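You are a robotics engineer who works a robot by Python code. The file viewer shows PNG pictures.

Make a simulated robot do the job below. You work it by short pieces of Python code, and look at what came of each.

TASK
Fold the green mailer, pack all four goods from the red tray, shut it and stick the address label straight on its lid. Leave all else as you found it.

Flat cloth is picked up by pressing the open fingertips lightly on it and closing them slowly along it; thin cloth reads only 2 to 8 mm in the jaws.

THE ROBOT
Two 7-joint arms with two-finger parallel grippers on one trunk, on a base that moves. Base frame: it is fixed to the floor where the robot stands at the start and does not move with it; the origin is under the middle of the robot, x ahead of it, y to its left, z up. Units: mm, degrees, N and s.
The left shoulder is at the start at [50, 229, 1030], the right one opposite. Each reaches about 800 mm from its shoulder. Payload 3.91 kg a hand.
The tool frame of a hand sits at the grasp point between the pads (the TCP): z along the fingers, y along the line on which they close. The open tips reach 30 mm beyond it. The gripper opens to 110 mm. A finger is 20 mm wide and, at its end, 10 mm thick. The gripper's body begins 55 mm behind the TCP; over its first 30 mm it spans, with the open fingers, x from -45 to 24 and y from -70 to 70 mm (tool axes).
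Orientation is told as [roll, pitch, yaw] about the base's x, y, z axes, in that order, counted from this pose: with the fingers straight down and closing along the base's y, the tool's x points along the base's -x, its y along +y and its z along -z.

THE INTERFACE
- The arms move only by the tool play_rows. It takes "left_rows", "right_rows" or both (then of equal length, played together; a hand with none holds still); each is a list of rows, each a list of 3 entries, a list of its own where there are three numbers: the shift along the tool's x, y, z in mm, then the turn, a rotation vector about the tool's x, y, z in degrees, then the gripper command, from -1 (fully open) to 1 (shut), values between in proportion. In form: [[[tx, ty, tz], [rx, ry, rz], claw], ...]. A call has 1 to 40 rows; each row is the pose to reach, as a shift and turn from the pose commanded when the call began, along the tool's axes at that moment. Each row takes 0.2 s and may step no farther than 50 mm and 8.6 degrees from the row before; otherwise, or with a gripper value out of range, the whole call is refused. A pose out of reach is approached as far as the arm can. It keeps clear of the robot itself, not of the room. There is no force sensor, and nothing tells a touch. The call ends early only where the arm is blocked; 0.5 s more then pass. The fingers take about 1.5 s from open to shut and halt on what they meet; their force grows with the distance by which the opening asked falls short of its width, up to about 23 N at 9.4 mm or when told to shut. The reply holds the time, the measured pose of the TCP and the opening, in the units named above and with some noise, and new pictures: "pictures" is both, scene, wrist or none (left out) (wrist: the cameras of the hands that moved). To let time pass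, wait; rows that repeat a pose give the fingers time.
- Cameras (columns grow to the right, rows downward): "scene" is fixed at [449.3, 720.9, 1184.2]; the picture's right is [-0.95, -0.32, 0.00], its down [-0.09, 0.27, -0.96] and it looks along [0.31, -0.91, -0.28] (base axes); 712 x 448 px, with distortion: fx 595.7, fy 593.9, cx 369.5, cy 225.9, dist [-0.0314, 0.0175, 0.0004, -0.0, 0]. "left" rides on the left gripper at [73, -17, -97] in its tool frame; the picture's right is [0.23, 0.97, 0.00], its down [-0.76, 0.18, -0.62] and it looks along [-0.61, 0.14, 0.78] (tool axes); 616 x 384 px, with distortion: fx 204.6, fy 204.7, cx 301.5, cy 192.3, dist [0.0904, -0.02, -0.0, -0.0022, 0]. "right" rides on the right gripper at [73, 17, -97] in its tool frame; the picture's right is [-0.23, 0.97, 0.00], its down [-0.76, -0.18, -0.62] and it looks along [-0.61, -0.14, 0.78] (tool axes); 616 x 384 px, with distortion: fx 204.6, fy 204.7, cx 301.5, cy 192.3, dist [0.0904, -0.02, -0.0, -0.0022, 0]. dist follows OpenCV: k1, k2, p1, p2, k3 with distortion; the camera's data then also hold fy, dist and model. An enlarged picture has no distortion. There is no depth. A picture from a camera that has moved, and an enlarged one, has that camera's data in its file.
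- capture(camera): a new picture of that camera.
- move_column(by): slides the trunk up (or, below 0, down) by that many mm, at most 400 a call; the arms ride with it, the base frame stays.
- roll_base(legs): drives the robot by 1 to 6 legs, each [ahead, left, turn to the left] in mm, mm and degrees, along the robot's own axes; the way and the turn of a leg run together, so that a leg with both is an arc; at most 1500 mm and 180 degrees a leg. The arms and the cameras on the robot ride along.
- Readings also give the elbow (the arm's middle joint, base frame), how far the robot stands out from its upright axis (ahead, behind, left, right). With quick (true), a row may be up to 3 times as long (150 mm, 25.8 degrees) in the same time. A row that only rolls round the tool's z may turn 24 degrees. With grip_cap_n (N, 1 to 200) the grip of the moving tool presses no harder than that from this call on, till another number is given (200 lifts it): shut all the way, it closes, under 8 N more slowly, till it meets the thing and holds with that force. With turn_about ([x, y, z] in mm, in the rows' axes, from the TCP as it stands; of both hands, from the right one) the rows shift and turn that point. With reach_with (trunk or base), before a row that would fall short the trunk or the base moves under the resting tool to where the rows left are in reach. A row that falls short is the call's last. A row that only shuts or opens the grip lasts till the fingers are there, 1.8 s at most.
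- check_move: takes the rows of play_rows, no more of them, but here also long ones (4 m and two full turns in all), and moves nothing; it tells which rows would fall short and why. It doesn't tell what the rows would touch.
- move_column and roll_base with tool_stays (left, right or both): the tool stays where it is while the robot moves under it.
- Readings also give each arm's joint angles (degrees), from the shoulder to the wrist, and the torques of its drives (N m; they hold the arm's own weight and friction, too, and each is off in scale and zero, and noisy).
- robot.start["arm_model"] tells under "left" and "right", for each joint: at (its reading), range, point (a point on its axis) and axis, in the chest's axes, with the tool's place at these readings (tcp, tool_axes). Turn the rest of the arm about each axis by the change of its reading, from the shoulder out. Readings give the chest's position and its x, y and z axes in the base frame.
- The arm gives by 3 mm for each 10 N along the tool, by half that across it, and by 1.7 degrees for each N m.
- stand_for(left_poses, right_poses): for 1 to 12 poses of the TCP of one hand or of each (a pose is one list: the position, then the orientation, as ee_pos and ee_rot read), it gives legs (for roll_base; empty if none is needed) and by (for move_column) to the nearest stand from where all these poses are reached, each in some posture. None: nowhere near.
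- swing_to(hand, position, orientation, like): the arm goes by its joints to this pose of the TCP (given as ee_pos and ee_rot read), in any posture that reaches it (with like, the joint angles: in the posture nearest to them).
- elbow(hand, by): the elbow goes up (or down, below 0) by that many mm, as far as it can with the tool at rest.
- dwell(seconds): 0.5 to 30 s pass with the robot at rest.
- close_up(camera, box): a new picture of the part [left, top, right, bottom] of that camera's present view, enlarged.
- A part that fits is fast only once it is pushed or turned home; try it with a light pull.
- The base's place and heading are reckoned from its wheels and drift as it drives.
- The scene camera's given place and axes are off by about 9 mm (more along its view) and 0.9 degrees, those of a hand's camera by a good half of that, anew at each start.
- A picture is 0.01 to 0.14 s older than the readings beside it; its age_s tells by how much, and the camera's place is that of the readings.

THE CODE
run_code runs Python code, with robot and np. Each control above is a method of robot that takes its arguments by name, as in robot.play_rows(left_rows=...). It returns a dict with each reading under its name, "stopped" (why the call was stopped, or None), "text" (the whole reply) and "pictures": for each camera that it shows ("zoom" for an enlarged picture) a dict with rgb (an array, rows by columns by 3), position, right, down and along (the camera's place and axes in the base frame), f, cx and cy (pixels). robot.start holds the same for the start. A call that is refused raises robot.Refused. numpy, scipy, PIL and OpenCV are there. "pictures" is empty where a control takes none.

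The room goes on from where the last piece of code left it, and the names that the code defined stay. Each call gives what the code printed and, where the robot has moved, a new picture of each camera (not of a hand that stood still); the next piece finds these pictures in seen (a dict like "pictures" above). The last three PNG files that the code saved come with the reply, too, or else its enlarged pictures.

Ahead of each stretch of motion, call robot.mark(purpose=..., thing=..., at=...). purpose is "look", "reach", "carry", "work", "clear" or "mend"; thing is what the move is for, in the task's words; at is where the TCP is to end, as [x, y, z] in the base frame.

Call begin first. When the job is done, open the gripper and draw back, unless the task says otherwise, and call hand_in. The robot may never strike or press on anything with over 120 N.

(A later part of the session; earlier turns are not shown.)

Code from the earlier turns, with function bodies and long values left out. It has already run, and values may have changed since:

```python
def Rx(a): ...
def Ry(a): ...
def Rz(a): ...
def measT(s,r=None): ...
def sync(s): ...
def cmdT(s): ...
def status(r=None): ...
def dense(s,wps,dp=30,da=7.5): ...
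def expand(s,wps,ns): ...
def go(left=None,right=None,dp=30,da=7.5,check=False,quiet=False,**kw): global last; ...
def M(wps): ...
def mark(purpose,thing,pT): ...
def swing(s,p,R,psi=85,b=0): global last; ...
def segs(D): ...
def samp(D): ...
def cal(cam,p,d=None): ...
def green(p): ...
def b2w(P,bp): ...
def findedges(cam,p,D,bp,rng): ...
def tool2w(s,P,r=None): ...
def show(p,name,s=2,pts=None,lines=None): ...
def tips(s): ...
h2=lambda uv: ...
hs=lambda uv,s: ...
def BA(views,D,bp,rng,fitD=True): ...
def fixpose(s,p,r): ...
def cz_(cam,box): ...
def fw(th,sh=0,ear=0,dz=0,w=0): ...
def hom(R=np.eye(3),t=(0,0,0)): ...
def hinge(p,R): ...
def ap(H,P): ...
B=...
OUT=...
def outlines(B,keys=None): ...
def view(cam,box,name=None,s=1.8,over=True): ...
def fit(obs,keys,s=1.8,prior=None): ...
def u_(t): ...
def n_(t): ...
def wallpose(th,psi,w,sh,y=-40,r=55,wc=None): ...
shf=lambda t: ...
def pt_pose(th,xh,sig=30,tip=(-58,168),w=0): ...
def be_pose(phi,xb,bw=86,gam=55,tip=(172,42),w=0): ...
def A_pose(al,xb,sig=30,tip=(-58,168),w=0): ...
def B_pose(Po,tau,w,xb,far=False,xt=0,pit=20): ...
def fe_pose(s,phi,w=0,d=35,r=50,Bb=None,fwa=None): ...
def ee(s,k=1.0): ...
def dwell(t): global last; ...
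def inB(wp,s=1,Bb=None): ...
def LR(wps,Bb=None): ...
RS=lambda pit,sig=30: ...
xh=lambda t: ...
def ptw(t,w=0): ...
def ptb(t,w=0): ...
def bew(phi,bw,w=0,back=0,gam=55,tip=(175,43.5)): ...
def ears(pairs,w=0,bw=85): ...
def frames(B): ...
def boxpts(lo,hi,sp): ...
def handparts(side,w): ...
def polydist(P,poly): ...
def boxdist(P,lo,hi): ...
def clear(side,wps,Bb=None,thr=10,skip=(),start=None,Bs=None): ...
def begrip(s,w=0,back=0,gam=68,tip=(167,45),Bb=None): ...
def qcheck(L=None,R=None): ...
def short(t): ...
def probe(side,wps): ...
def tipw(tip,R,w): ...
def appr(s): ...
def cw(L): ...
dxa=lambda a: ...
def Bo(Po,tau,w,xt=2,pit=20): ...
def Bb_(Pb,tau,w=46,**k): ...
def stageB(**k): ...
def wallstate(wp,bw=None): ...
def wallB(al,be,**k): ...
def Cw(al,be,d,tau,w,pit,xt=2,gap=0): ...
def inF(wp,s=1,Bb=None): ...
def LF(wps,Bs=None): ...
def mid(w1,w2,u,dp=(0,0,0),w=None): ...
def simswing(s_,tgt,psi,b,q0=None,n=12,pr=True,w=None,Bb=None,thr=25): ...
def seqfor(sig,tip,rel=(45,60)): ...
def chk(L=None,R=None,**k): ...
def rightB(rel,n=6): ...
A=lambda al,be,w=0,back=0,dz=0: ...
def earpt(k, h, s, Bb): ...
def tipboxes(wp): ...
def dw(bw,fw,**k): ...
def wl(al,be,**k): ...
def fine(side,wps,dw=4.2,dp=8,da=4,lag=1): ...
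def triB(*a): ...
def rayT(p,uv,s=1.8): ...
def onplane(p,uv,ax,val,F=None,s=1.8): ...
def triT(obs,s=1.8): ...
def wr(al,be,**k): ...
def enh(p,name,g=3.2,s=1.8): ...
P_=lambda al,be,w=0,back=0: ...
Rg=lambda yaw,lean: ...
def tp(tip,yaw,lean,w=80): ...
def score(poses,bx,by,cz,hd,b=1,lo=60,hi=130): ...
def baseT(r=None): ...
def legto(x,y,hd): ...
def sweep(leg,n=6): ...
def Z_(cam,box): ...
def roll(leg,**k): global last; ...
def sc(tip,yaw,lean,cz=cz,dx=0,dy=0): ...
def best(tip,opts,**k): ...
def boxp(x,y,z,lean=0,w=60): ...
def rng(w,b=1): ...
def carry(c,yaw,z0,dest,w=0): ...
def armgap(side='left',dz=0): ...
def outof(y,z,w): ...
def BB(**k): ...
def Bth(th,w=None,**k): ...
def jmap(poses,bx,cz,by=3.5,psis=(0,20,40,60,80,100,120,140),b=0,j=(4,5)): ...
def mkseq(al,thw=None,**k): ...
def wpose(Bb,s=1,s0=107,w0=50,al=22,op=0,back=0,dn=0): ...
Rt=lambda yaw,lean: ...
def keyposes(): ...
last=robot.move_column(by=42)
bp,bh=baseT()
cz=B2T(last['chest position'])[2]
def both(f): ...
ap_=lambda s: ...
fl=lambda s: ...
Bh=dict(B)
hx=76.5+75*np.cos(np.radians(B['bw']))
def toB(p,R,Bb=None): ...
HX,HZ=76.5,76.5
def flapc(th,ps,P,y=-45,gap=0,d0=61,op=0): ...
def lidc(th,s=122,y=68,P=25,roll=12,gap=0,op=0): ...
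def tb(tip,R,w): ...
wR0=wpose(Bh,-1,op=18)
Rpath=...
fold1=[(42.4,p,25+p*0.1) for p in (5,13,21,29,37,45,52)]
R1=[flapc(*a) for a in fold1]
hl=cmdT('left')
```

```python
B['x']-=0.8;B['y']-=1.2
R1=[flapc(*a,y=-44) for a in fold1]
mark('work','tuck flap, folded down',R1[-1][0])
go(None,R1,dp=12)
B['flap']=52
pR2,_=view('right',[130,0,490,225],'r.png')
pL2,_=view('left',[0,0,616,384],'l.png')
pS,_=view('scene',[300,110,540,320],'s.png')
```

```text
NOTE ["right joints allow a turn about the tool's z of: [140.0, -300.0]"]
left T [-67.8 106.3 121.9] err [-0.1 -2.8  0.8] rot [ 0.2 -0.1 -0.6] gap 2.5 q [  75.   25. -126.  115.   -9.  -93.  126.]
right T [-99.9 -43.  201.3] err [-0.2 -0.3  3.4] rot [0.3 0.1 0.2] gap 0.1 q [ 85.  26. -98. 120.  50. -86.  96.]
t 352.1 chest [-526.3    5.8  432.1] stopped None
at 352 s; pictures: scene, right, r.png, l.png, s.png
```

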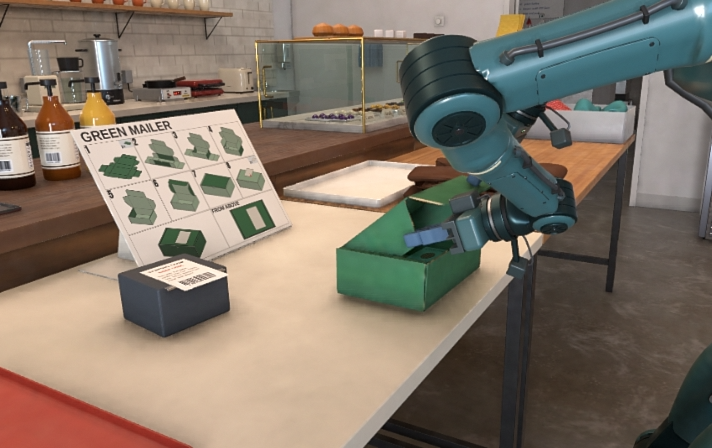

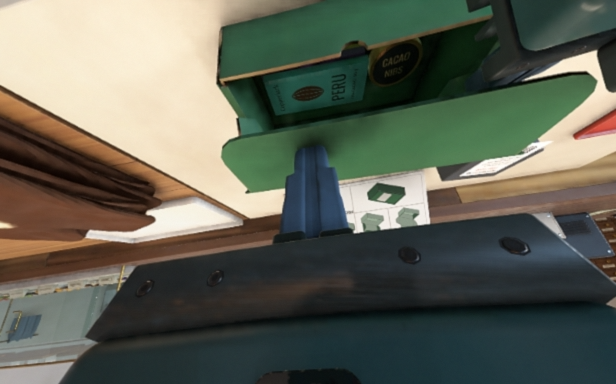

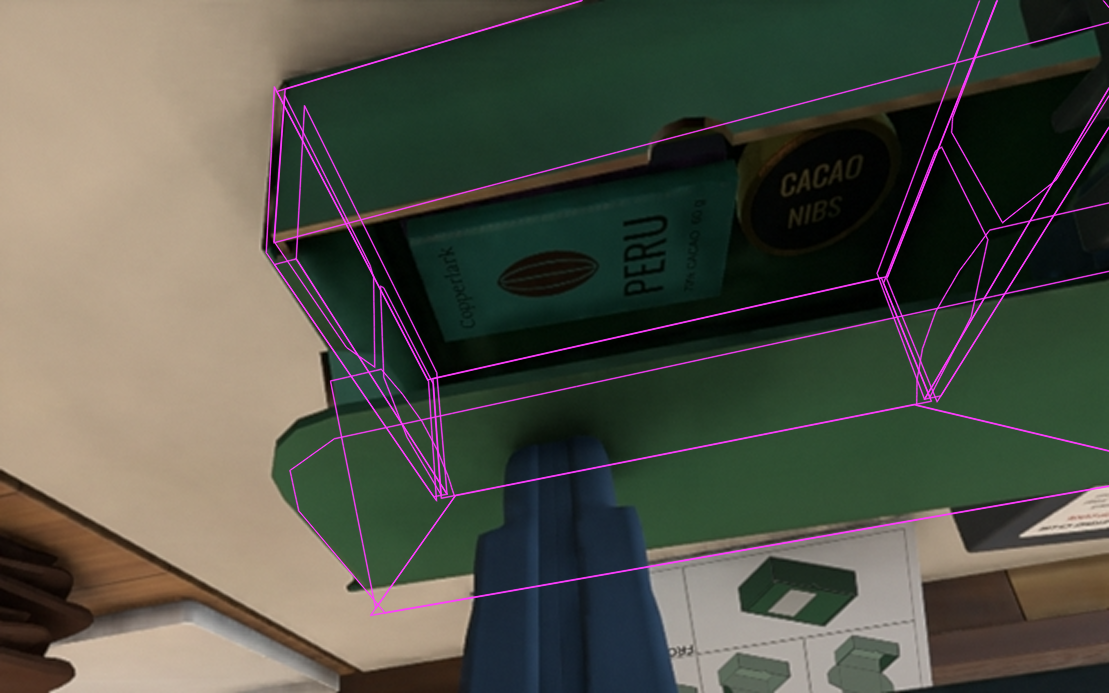

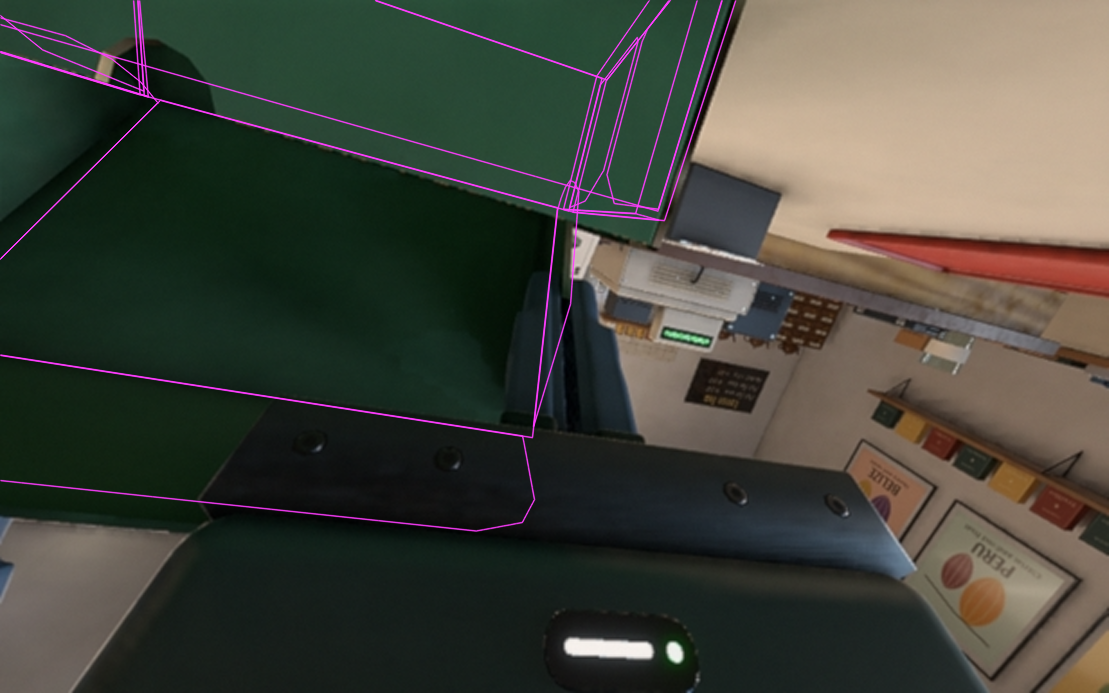

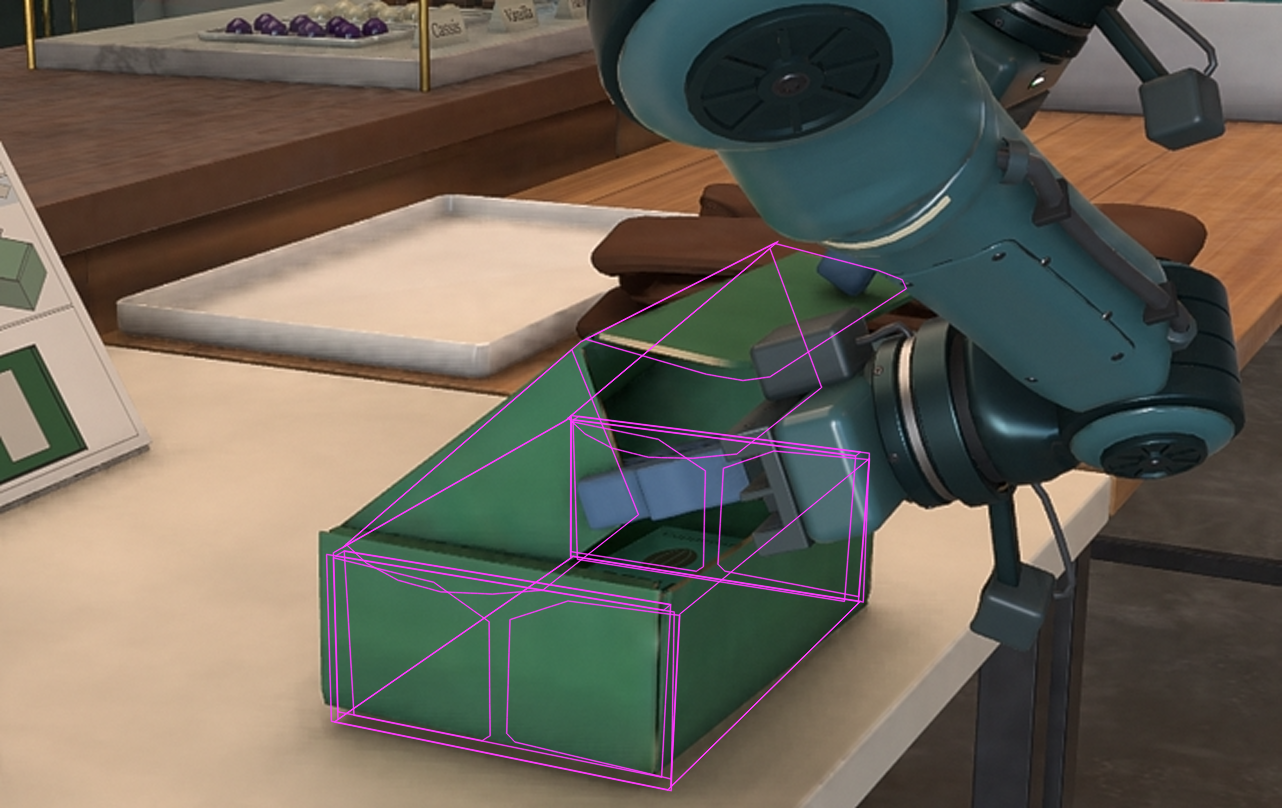

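```python
Bflat=dict(B)
pS,_=view('scene',[325,180,505,320],'s.png',over=False)
pR3,_=view('right',[200,10,600,260],'r.png',over=False)
print(last['right_joint torques'],last['left_joint torques'])
```

```text
[12.59, -0.41, 3.41, -0.31, -0.21, 0.05, 0.22] [12.66, 0.12, 5.39, 2.17, -0.91, -1.14, 0.13]
at 352 s; pictures: s.png, r.png
```

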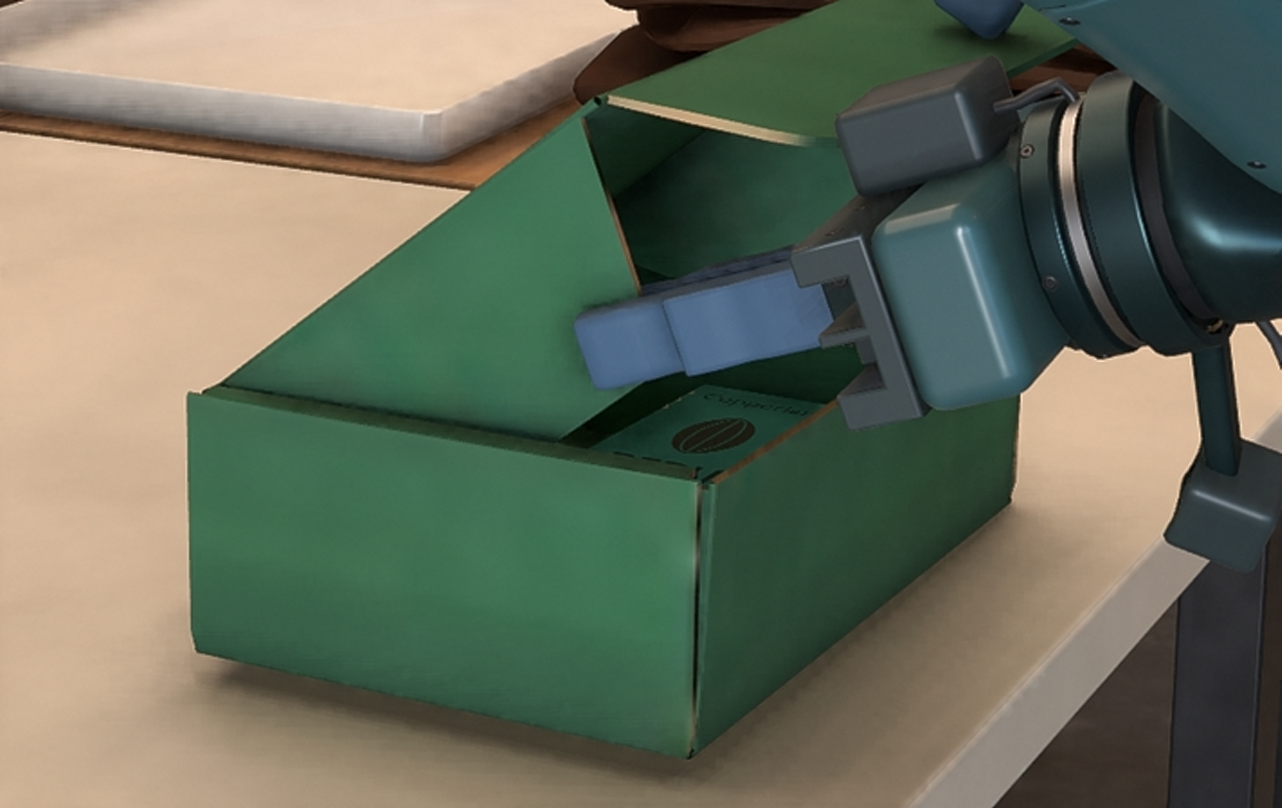

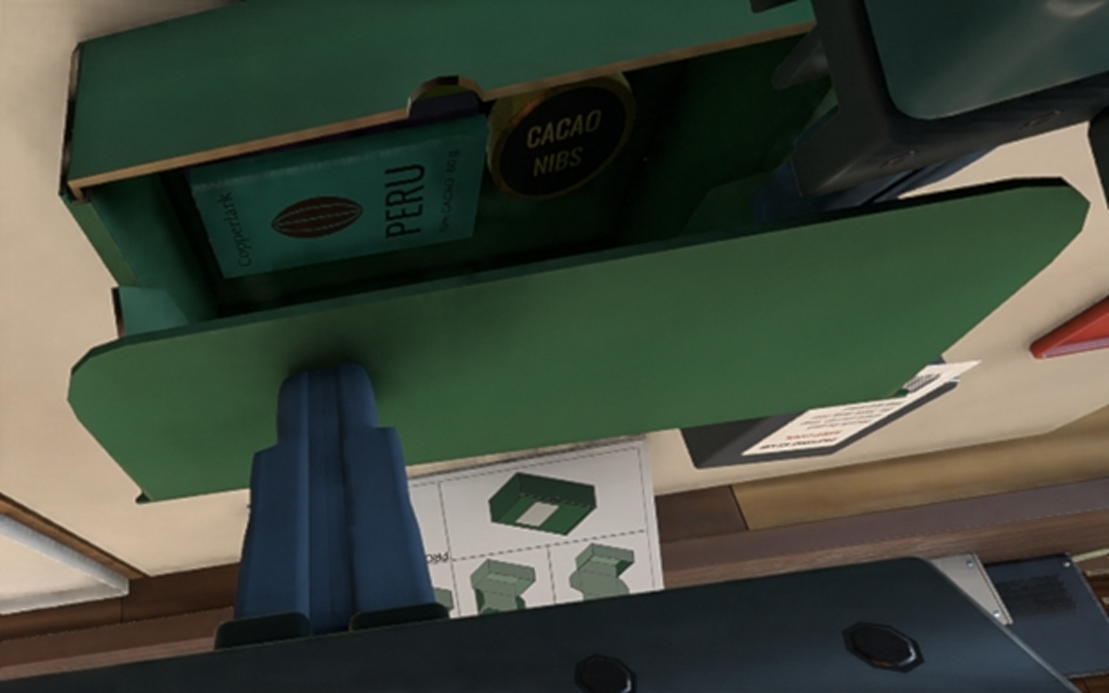

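```python
O=[(pR3,'lid',(300,-109.5,0.3),(135,501)),(pR3,'lid',(300,109.5,0.3),(909,393)),(pR3,'flap',(351,-105,0.3),(68,402)),(pR3,'flap',(351,105,0.3),(1082,229)),(pR3,'flap',(370,-87,0.3),(118,348)),(pR3,'flap',(370,87,0.3),(1018,190)),
   (pR3,'fw',(-152,-117,0.3),(69,181)),(pR3,'floor',(-77.5,-119,1),(80,43)),(pR3,'wR',(271.3,-175.5,1.5),(116,288)),
   (pS,'floor',(-77,120.5,0),(690,757)),(pS,'floor',(77,120.5,0),(198,652)),(pS,'oL',(78,197,0.3),(188,393)),(pS,'oL',(-77,197,0.3),(698,481)),(pS,'lid',(300,109.5,0.3),(596,97)),(pS,'floor',(-77.5,-119,0),(1011,503))]
fit(O,['x','y','z','yaw','roll','pitch','lid','flap'])
Bt=dict(B)
clear('left',[(*measT('left'),2.4)],thr=25,skip=('wL',),start=(*measT('left'),2.4))
Fi=np.linalg.inv(frames(B)['flap']);p_,R_=measT('right')
print('finger corners on flap',[ap(Fi,p_+R_@[k,0,27])-[300,0,0] for k in(7,-7)])
p_,R_=measT('left');print('flap corner in left tool',[(ap(frames(B)['flap'],P)-p_)@R_ for P in[(370,87,1.5),(364,100,1.5),(351,105,1.5)]])
_=view('right',[200,10,600,260],'r.png');_=view('scene',[325,180,505,320],'s.png')
```

```text
{'x': -1.1, 'y': 5.8, 'z': 4.7, 'yaw': -0.0, 'roll': 1.8, 'pitch': -0.1, 'lid': 51.1, 'flap': 45.9} res mm [ 2.1  1.3 -2.4  1.4  0.9  1.5 -6.6  4.2 -3.  -1.6  7.9 -5.8 -0.2  1.7  0.1 -1.2  0.4  0.3  1.6  1.1 -0.4  0.8  0.4 -1.1  1.3 -1.2 -0.7  0.6 -2.7  0.7]
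left clear: {('f+', 'flap'): (21.9, 1.0), ('f+', 'feL'): (20.8, 1.0), ('f+', 'oL'): (17.6, 1.0), ('f+', 's1L'): (15.7, 1.0), ('f+', 's2L'): (17.2, 1.0), ('f-', 'flap'): (17.0, 1.0), ('f-', 'oL'): (24.1, 1.0), ('f-', 's1L'): (19.6, 1.0), ('f-', 's2L'): (20.2, 1.0), ('body', 'flap'): (1.0, 1.0)}
finger corners on flap [array([ 51.4, -43.2,  -6.4]), array([ 38.5, -42.7, -11.9])]
flap corner in left tool [array([-28.3, -18.3, -55.9]), array([-32.1,  -5.7, -50.3]), array([-38.4,  -1.5, -38.6])]
at 352 s; pictures: r.png, s.png
```

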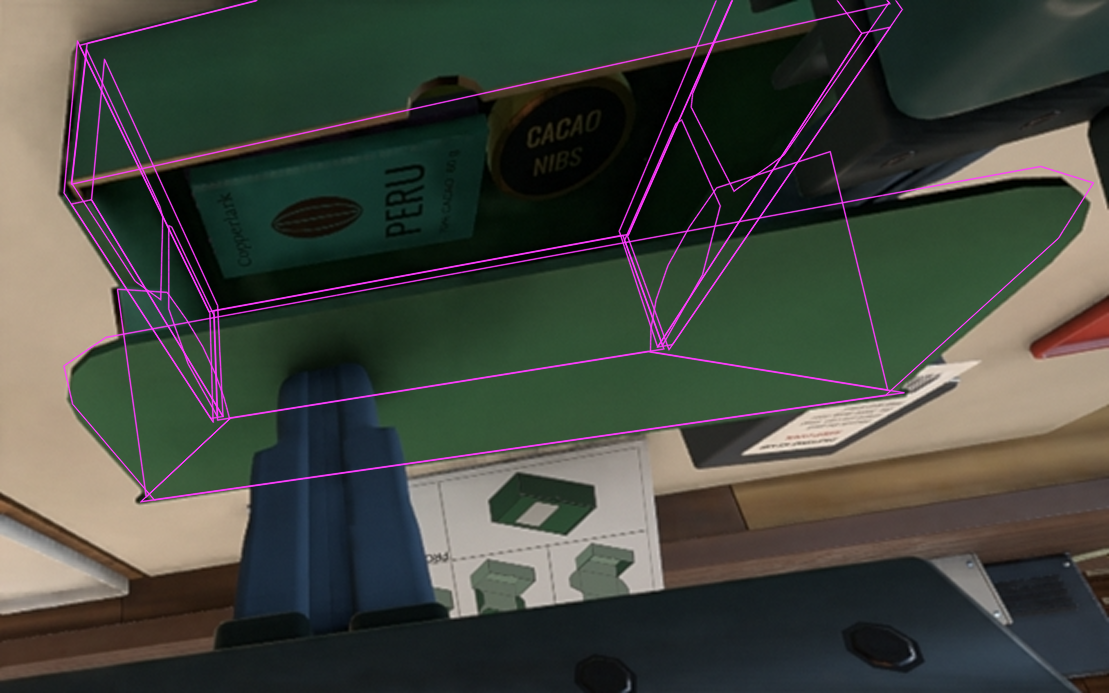

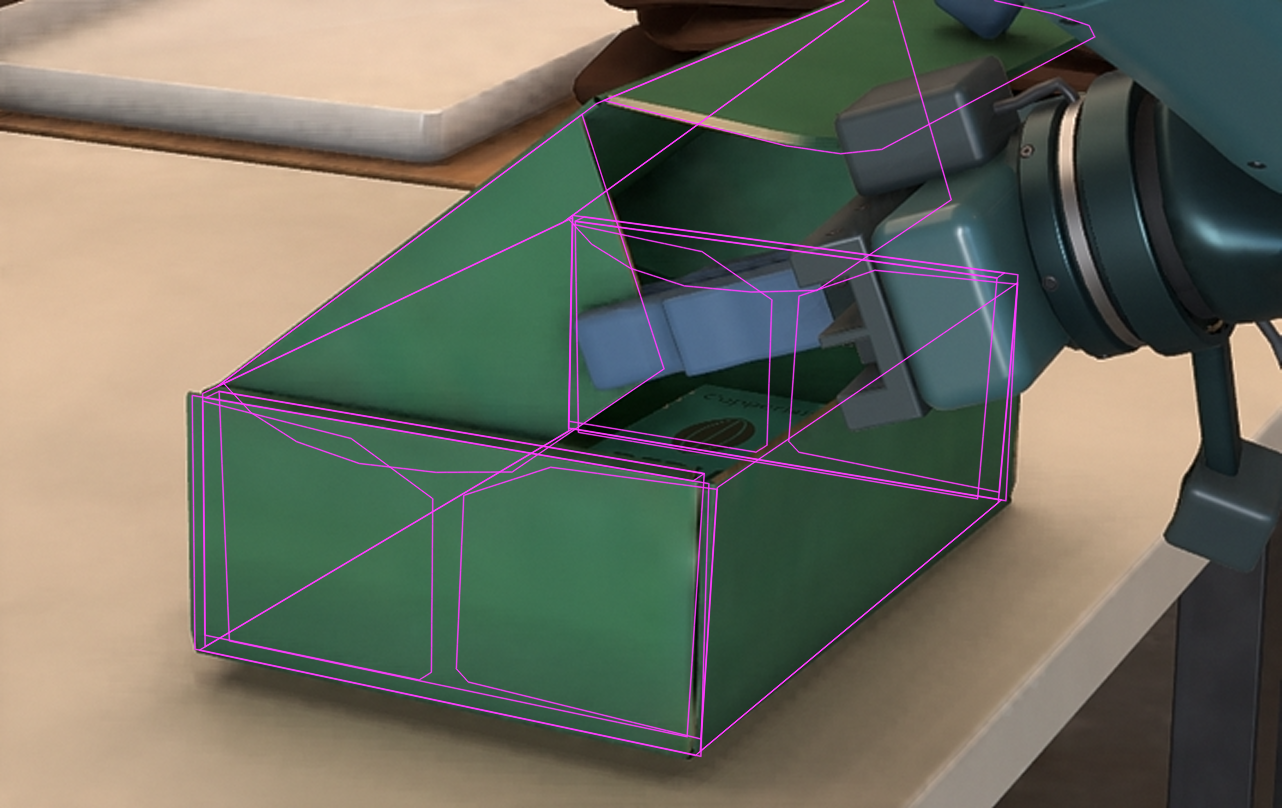

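```python
Fl=frames(B)['lid'];C=ap(Fl,(300,-44,1.5));print('crease',C)
pc,Rc=cmdT('right');c1=pc+Rc@[7,0,27]
pl,Rl=cmdT('left')
Rw=[];Lw=[]
for u in (0.25,0.5,0.75,1.0):
    c=C+Ry(-14.5*u)@(c1-C)+np.array([2,0,-2])*u
    R_=Ry(-2*u)@Rc
    Rw.append((c-R_@[7,0,27],R_,0));Lw.append((pl+[0,0,-6*u],Rl,0))
print(c1,c,Rw[-1][1][:,2],Rc[:,2])
go(Lw,Rw)
pS,_=view('scene',[325,180,505,320],'s.png',over=False)
pR3,_=view('right',[200,10,600,260],'r.png',over=False)
print(last['right_joint torques'],last['left_joint torques'])
```

```text
crease [-40.5 -43.4 172.9]
[-92.2 -42.5 171.1] [-88.1 -42.5 156.2] [ 0.5  0.  -0.8] [ 0.5  0.  -0.9]
NOTE ["left joints allow a turn about the tool's z of: [320.0, -120.0]", "right joints allow a turn about the tool's z of: [140.0, -310.0]"]
left T [-65.6 108.2 115.5] err [ 2.1 -0.9  0.4] rot [ 0.  -0.3 -0.4] gap 2.5 q [  74.   25. -126.  114.  -10.  -93.  127.]
right T [-97.3 -42.4 186.7] err [-0.8  0.2  3.9] rot [ 0.4 -0.2  0.3] gap 0.1 q [  83.   26. -100.  120.   45.  -85.   98.]
t 353.5 chest [-526.4    6.1  432.1] stopped None
[12.81, 0.68, 3.04, -0.23, -0.12, -0.32, 0.07] [11.64, -0.01, 4.83, 1.72, -0.55, -1.08, 0.1]
at 353 s; pictures: scene, right, left, s.png, r.png
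```

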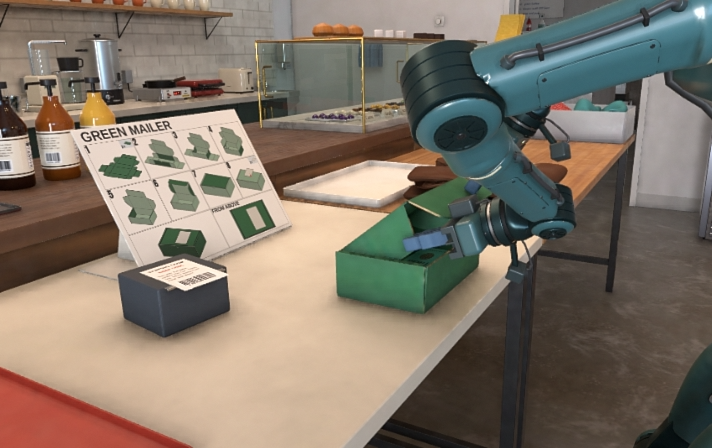

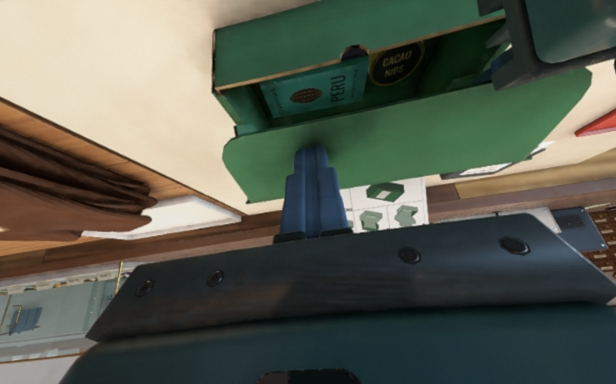

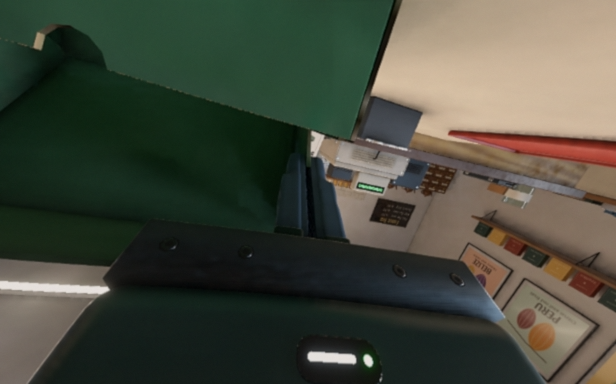

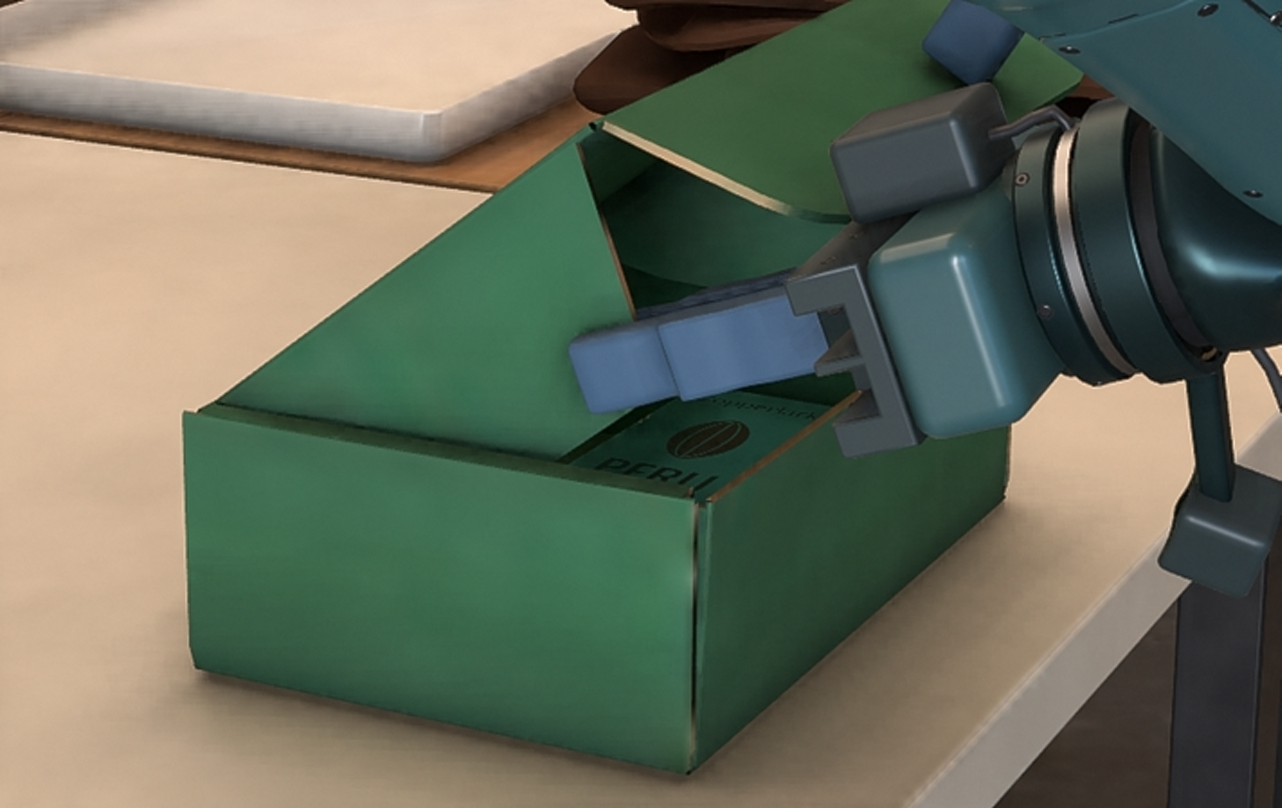

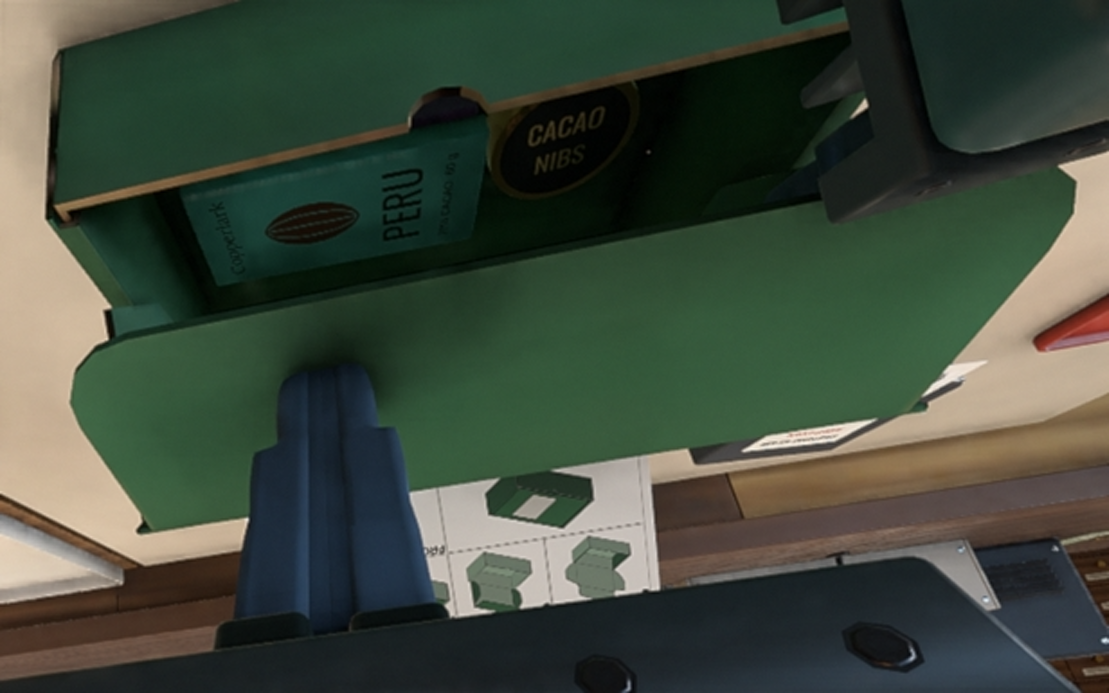

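```python
OUT['flap']=[(300,-105),(349,-105),(356,-103.5),(361.5,-99.5),(365.5,-94),(367,-87),(367,87),(365.5,94),(361.5,99.5),(356,103.5),(349,105),(300,105)] if not isinstance(OUT['flap'],np.ndarray) else OUT['flap']
O=[(pR3,'lid',(300,-109.5,0.3),(136,531)),(pR3,'lid',(300,109.5,0.3),(929,406)),(pR3,'flap',(349,-105,0.3),(73,428)),(pR3,'flap',(349,105,0.3),(1074,214)),(pR3,'flap',(367,-87,0.3),(120,342)),
   (pR3,'fw',(-152,-117,0.3),(56,206)),(pR3,'floor',(-77.5,-119,1),(61,52)),(pR3,'wR',(271.3,-175.5,1.5),(109,310)),
   (pS,'floor',(-77,120.5,0),(689,773)),(pS,'floor',(77,120.5,0),(196,668)),(pS,'oL',(78,197,0.3),(184,411)),(pS,'oL',(-77,197,0.3),(694,500)),(pS,'lid',(300,109.5,0.3),(592,123)),(pS,'floor',(-77.5,-119,0),(1004,499)),(pS,'flap',(349,105,1.5),(768,204))]
fit(O,['x','y','z','yaw','roll','lid','flap'])
Fi=np.linalg.inv(frames(B)['flap']);p_,R_=measT('right')
print('finger corners on flap',[ap(Fi,p_+R_@[k,0,27])-[300,0,0] for k in(7,-7)])
p_,R_=measT('left');print('flap corner in left tool',[(ap(frames(B)['flap'],P)-p_)@R_ for P in[(367,87,1.5),(361.5,99.5,1.5),(349,105,1.5)]])
_=view('right',[200,10,600,260],'r.png');_=view('scene',[325,180,505,320],'s.png')
```

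```text
{'x': 0.5, 'y': 3.6, 'z': 3.2, 'yaw': 0.1, 'roll': 0.0, 'lid': 52.6, 'flap': 55.3} res mm [ 2.2  0.6  1.4 -1.8  1.  -2.4 -0.9  4.1 -1.2  0.7 -0.3  1.7 -1.1 -2.1  0.3 -1.2  1.4  0.5  0.2  0.1  0.2 -1.3  1.  -1.4  0.   2.3 -1.4 -1.   0.2  1.5]
finger corners on flap [array([ 48.1, -45.4,  -4.2]), array([ 34.6, -45.2,  -7.6])]
flap corner in left tool [array([-17.2, -17.2, -49.1]), array([-21.3,  -5.1, -44.3]), array([-29.3,  -0.4, -34.2])]
at 353 s; pictures: r.png, s.png
```

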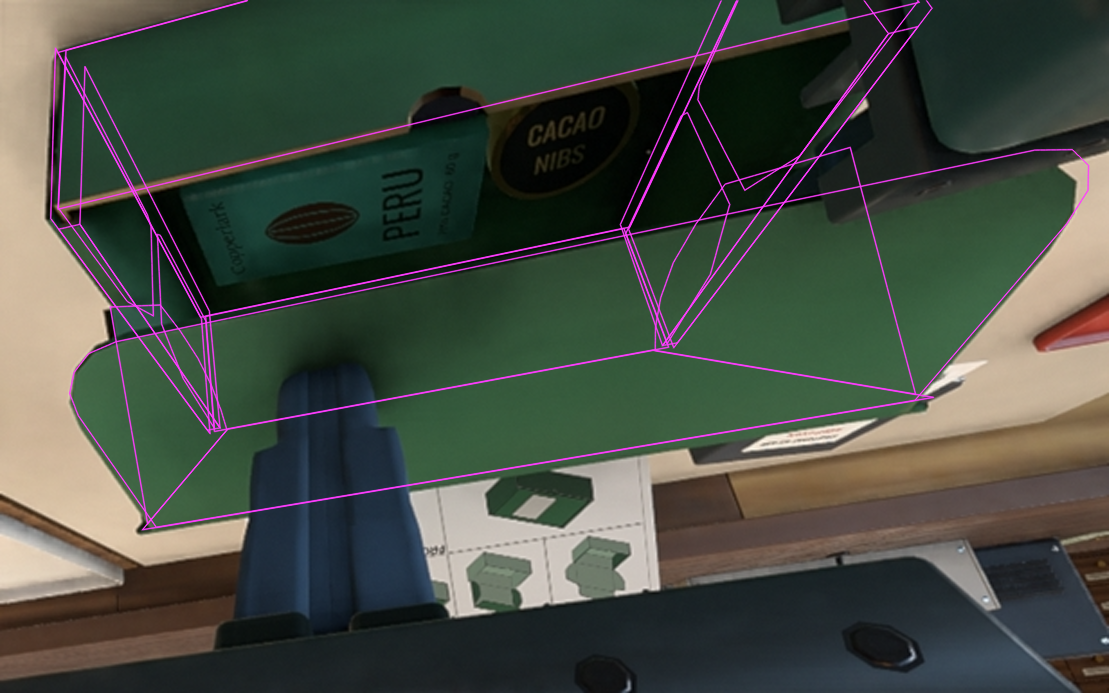

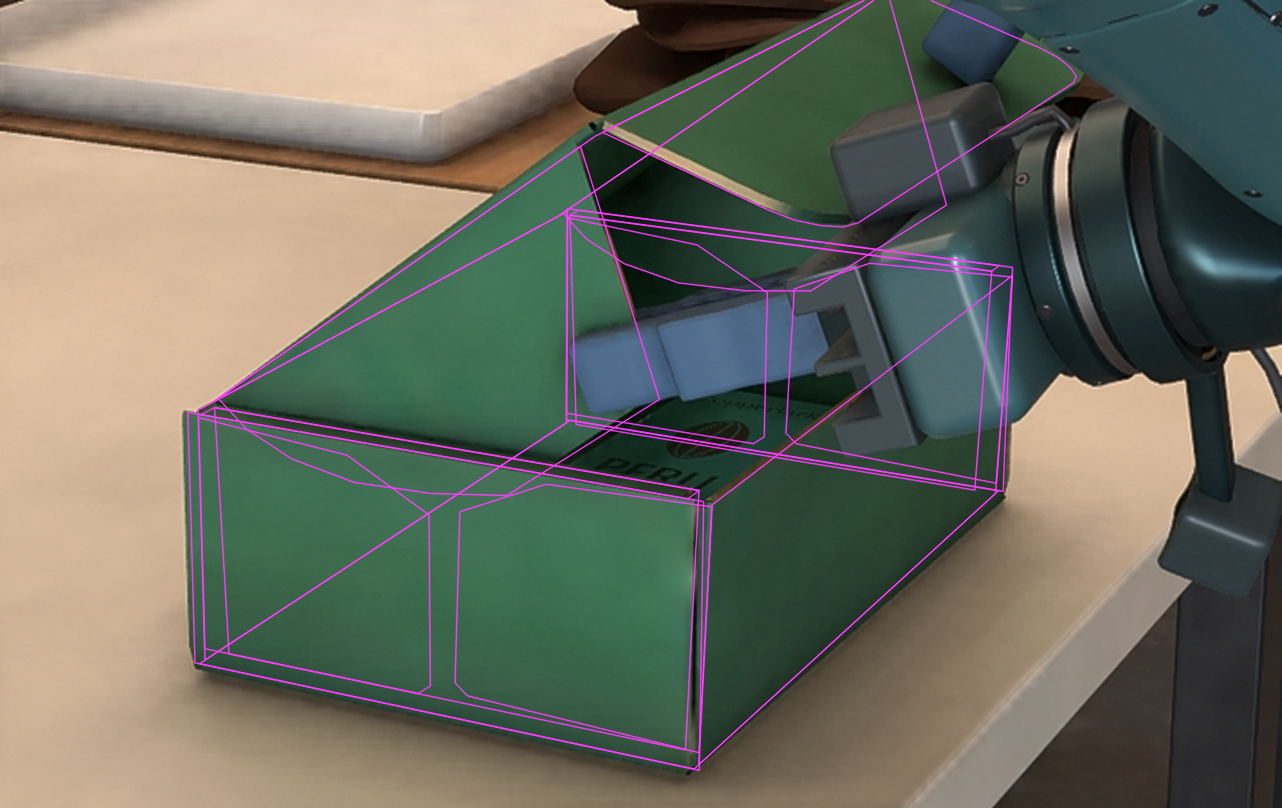

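```python
pl,Rl=cmdT('left')
mark('clear','left wing of the lid',pl-36*Rl[:,2])
go([(pl,Rl,20)],quiet=True)
go([(pl-36*Rl[:,2]+[0,1,0],Rl,20)],dp=18)
pS,_=view('scene',[325,180,505,320],'s.png')
pR3,_=view('right',[200,10,600,260],'r.png')
print(last['right_joint torques'],last['left_joint torques'])
```

```text
NOTE ["left joints allow a turn about the tool's z of: [320.0, -120.0]"]
NOTE ["left joints allow a turn about the tool's z of: [320.0, -110.0]"]
left T [-99.9 109.5 127.4] err [ 1.6  0.9 -0. ] rot [-0.1 -0.2  0.1] gap 20.2 q [  71.   27. -124.  120.  -13.  -99.  123.]
right T [-97.3 -42.5 185.5] err [-0.7  0.1  2.7] rot [0.  0.2 0.1] gap 0.1 q [  83.   26. -100.  120.   45.  -85.   98.]
t 355.2 chest [-526.6    5.8  431.7] stopped None
[15.35, 0.02, 4.7, 0.12, -0.73, -0.05, 0.17] [9.27, -0.88, 4.15, 2.82, -0.73, -0.61, 0.01]
at 355 s; pictures: scene, left, s.png, r.png
```

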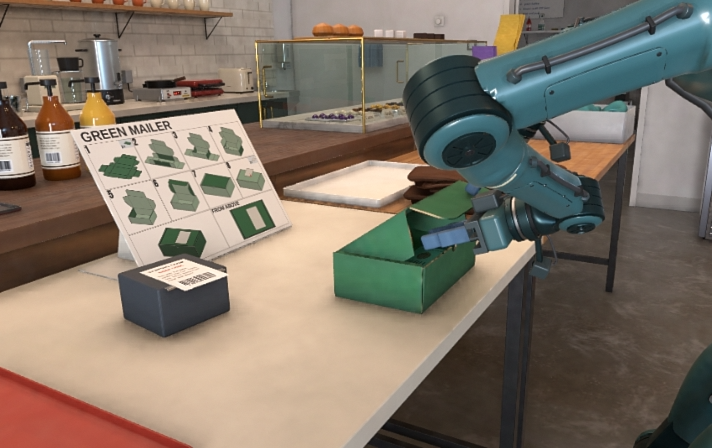

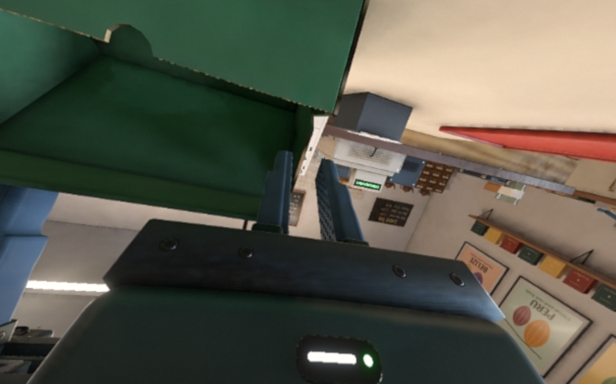

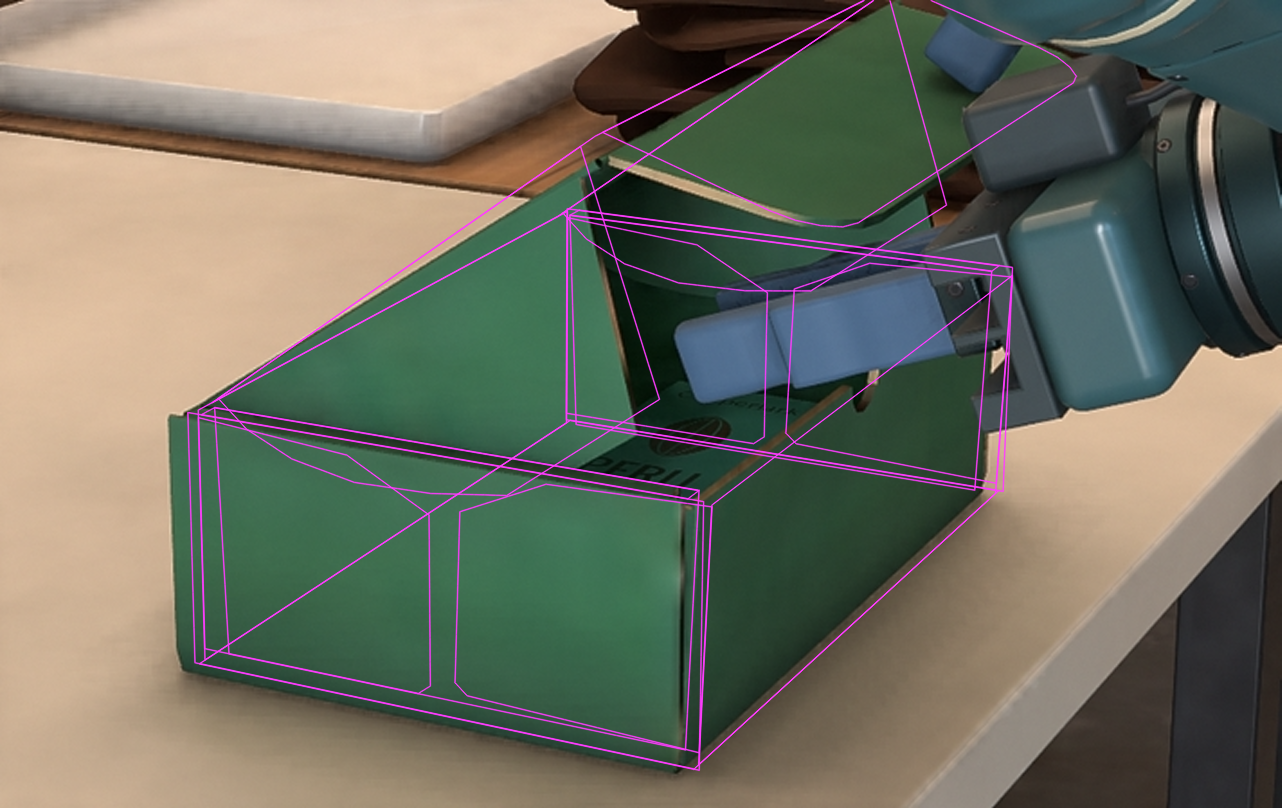

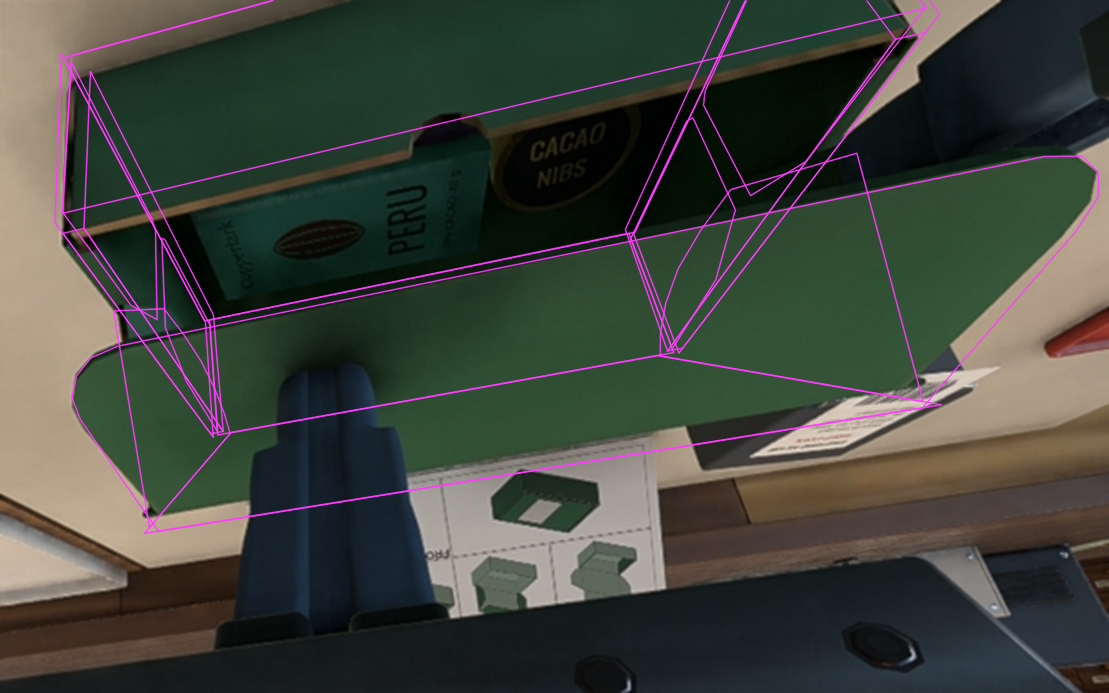

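```python
B.update(z=0,roll=0,pitch=0,wL=89)
O=[(pR3,'lid',(300,-109.5,0.3),(143,515)),(pR3,'flap',(349,-105,0.3),(74,426)),(pR3,'flap',(367,-87,0.3),(120,342)),(pR3,'flap',(367,87,0.3),(1040,152)),
   (pR3,'fw',(-152,-117,0.3),(71,229)),(pR3,'floor',(-77.5,-119,1),(77,78)),(pR3,'wR',(271.3,-175.5,1.5),(117,313)),
   (pS,'floor',(-77,120.5,0),(677,772)),(pS,'floor',(77,120.5,0),(183,670)),(pS,'oL',(78,197,0.3),(169,416)),(pS,'oL',(-77,197,0.3),(680,502)),(pS,'lid',(300,109.5,0.3),(598,159)),(pS,'flap',(349,105,1.5),(778,213)),(pS,'floor',(-77.5,-119,0),(985,494))]
fit(O,['x','y','yaw','lid','flap'])
Fi=np.linalg.inv(frames(B)['flap']);p_,R_=measT('right')
print('finger corners on flap',[ap(Fi,p_+R_@[k,0,27])-[300,0,0] for k in(7,-7)])
def rl(P,r,yaw=0): return Rt(yaw,P)@Rz(r)
def stop(gap=1,y=0,P=20,dz=0): 
    a=np.radians(P);n=np.array([np.cos(a),0,np.sin(a)]);z=np.array([np.sin(a),0,-np.cos(a)])
    return tb(np.array([HX,y,HZ])+n*(11.4+gap)+z*(14-dz),Rg(0,P),0)
Lp=[tb((-82,150,120),rl(68,10),0),tb((-70,200,140),rl(58,50,-5),0),tb((-25,210,165),rl(46,100,-10),0),tb((40,165,170),rl(34,145,-10),0),tb((95,80,140),rl(25,175,-4),0),stop(16,10,dz=35),stop(9,0)]
print(qcheck(Lp));clear('left',Lp,thr=25)
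print(score([('a',w[0],w[1]) for w in Lp],bp[0]+3,bp[1],cz,0,b=0,lo=60,hi=120).round())
_=view('right',[200,10,600,260],'r.png');_=view('scene',[325,180,505,320],'s.png')
```

```text
{'x': 7.0, 'y': 3.2, 'yaw': 1.1, 'lid': 55.3, 'flap': 45.7} res mm [ 1.2  0.2  1.1 -1.5 -2.   3.1 -1.2  1.  -0.6  0.6 -2.  -2.4  1.  -3.7  1.4  2.1 -0.1  2.2  0.3  0.1  1.3 -0.3 -1.6  1.  -0.9  1.5 -3.1  1.5]
finger corners on flap [array([ 50.7, -43.6,  -6.1]), array([ 37.6, -43.6, -11.1])]
left hand would fall short: row 27, 28, 29, 30, 31, 32 (row 27: the arm would meet the robot's body; short by 2.0 mm and 25.0 degrees; another posture of the arm reaches the last pose; with reach_with the robot looks for a place from which the rows are in reach)
left clear: {('f+', 'flap'): (20.9, 0.07), ('f-', 'flap'): (5.5, 0.07), ('f-', 'wL'): (24.6, 0.14), ('f+', 'lid'): (9.3, 7.0), ('f-', 'lid'): (9.3, 7.0), ('f+', 'bw'): (9.0, 7.0), ('f-', 'bw'): (9.0, 7.0), ('body', 'lid'): (23.5, 7.0)}
[19. 13. 20. 41. 42. 25. 18.]
at 355 s; pictures: scene, r.png, s.png
```

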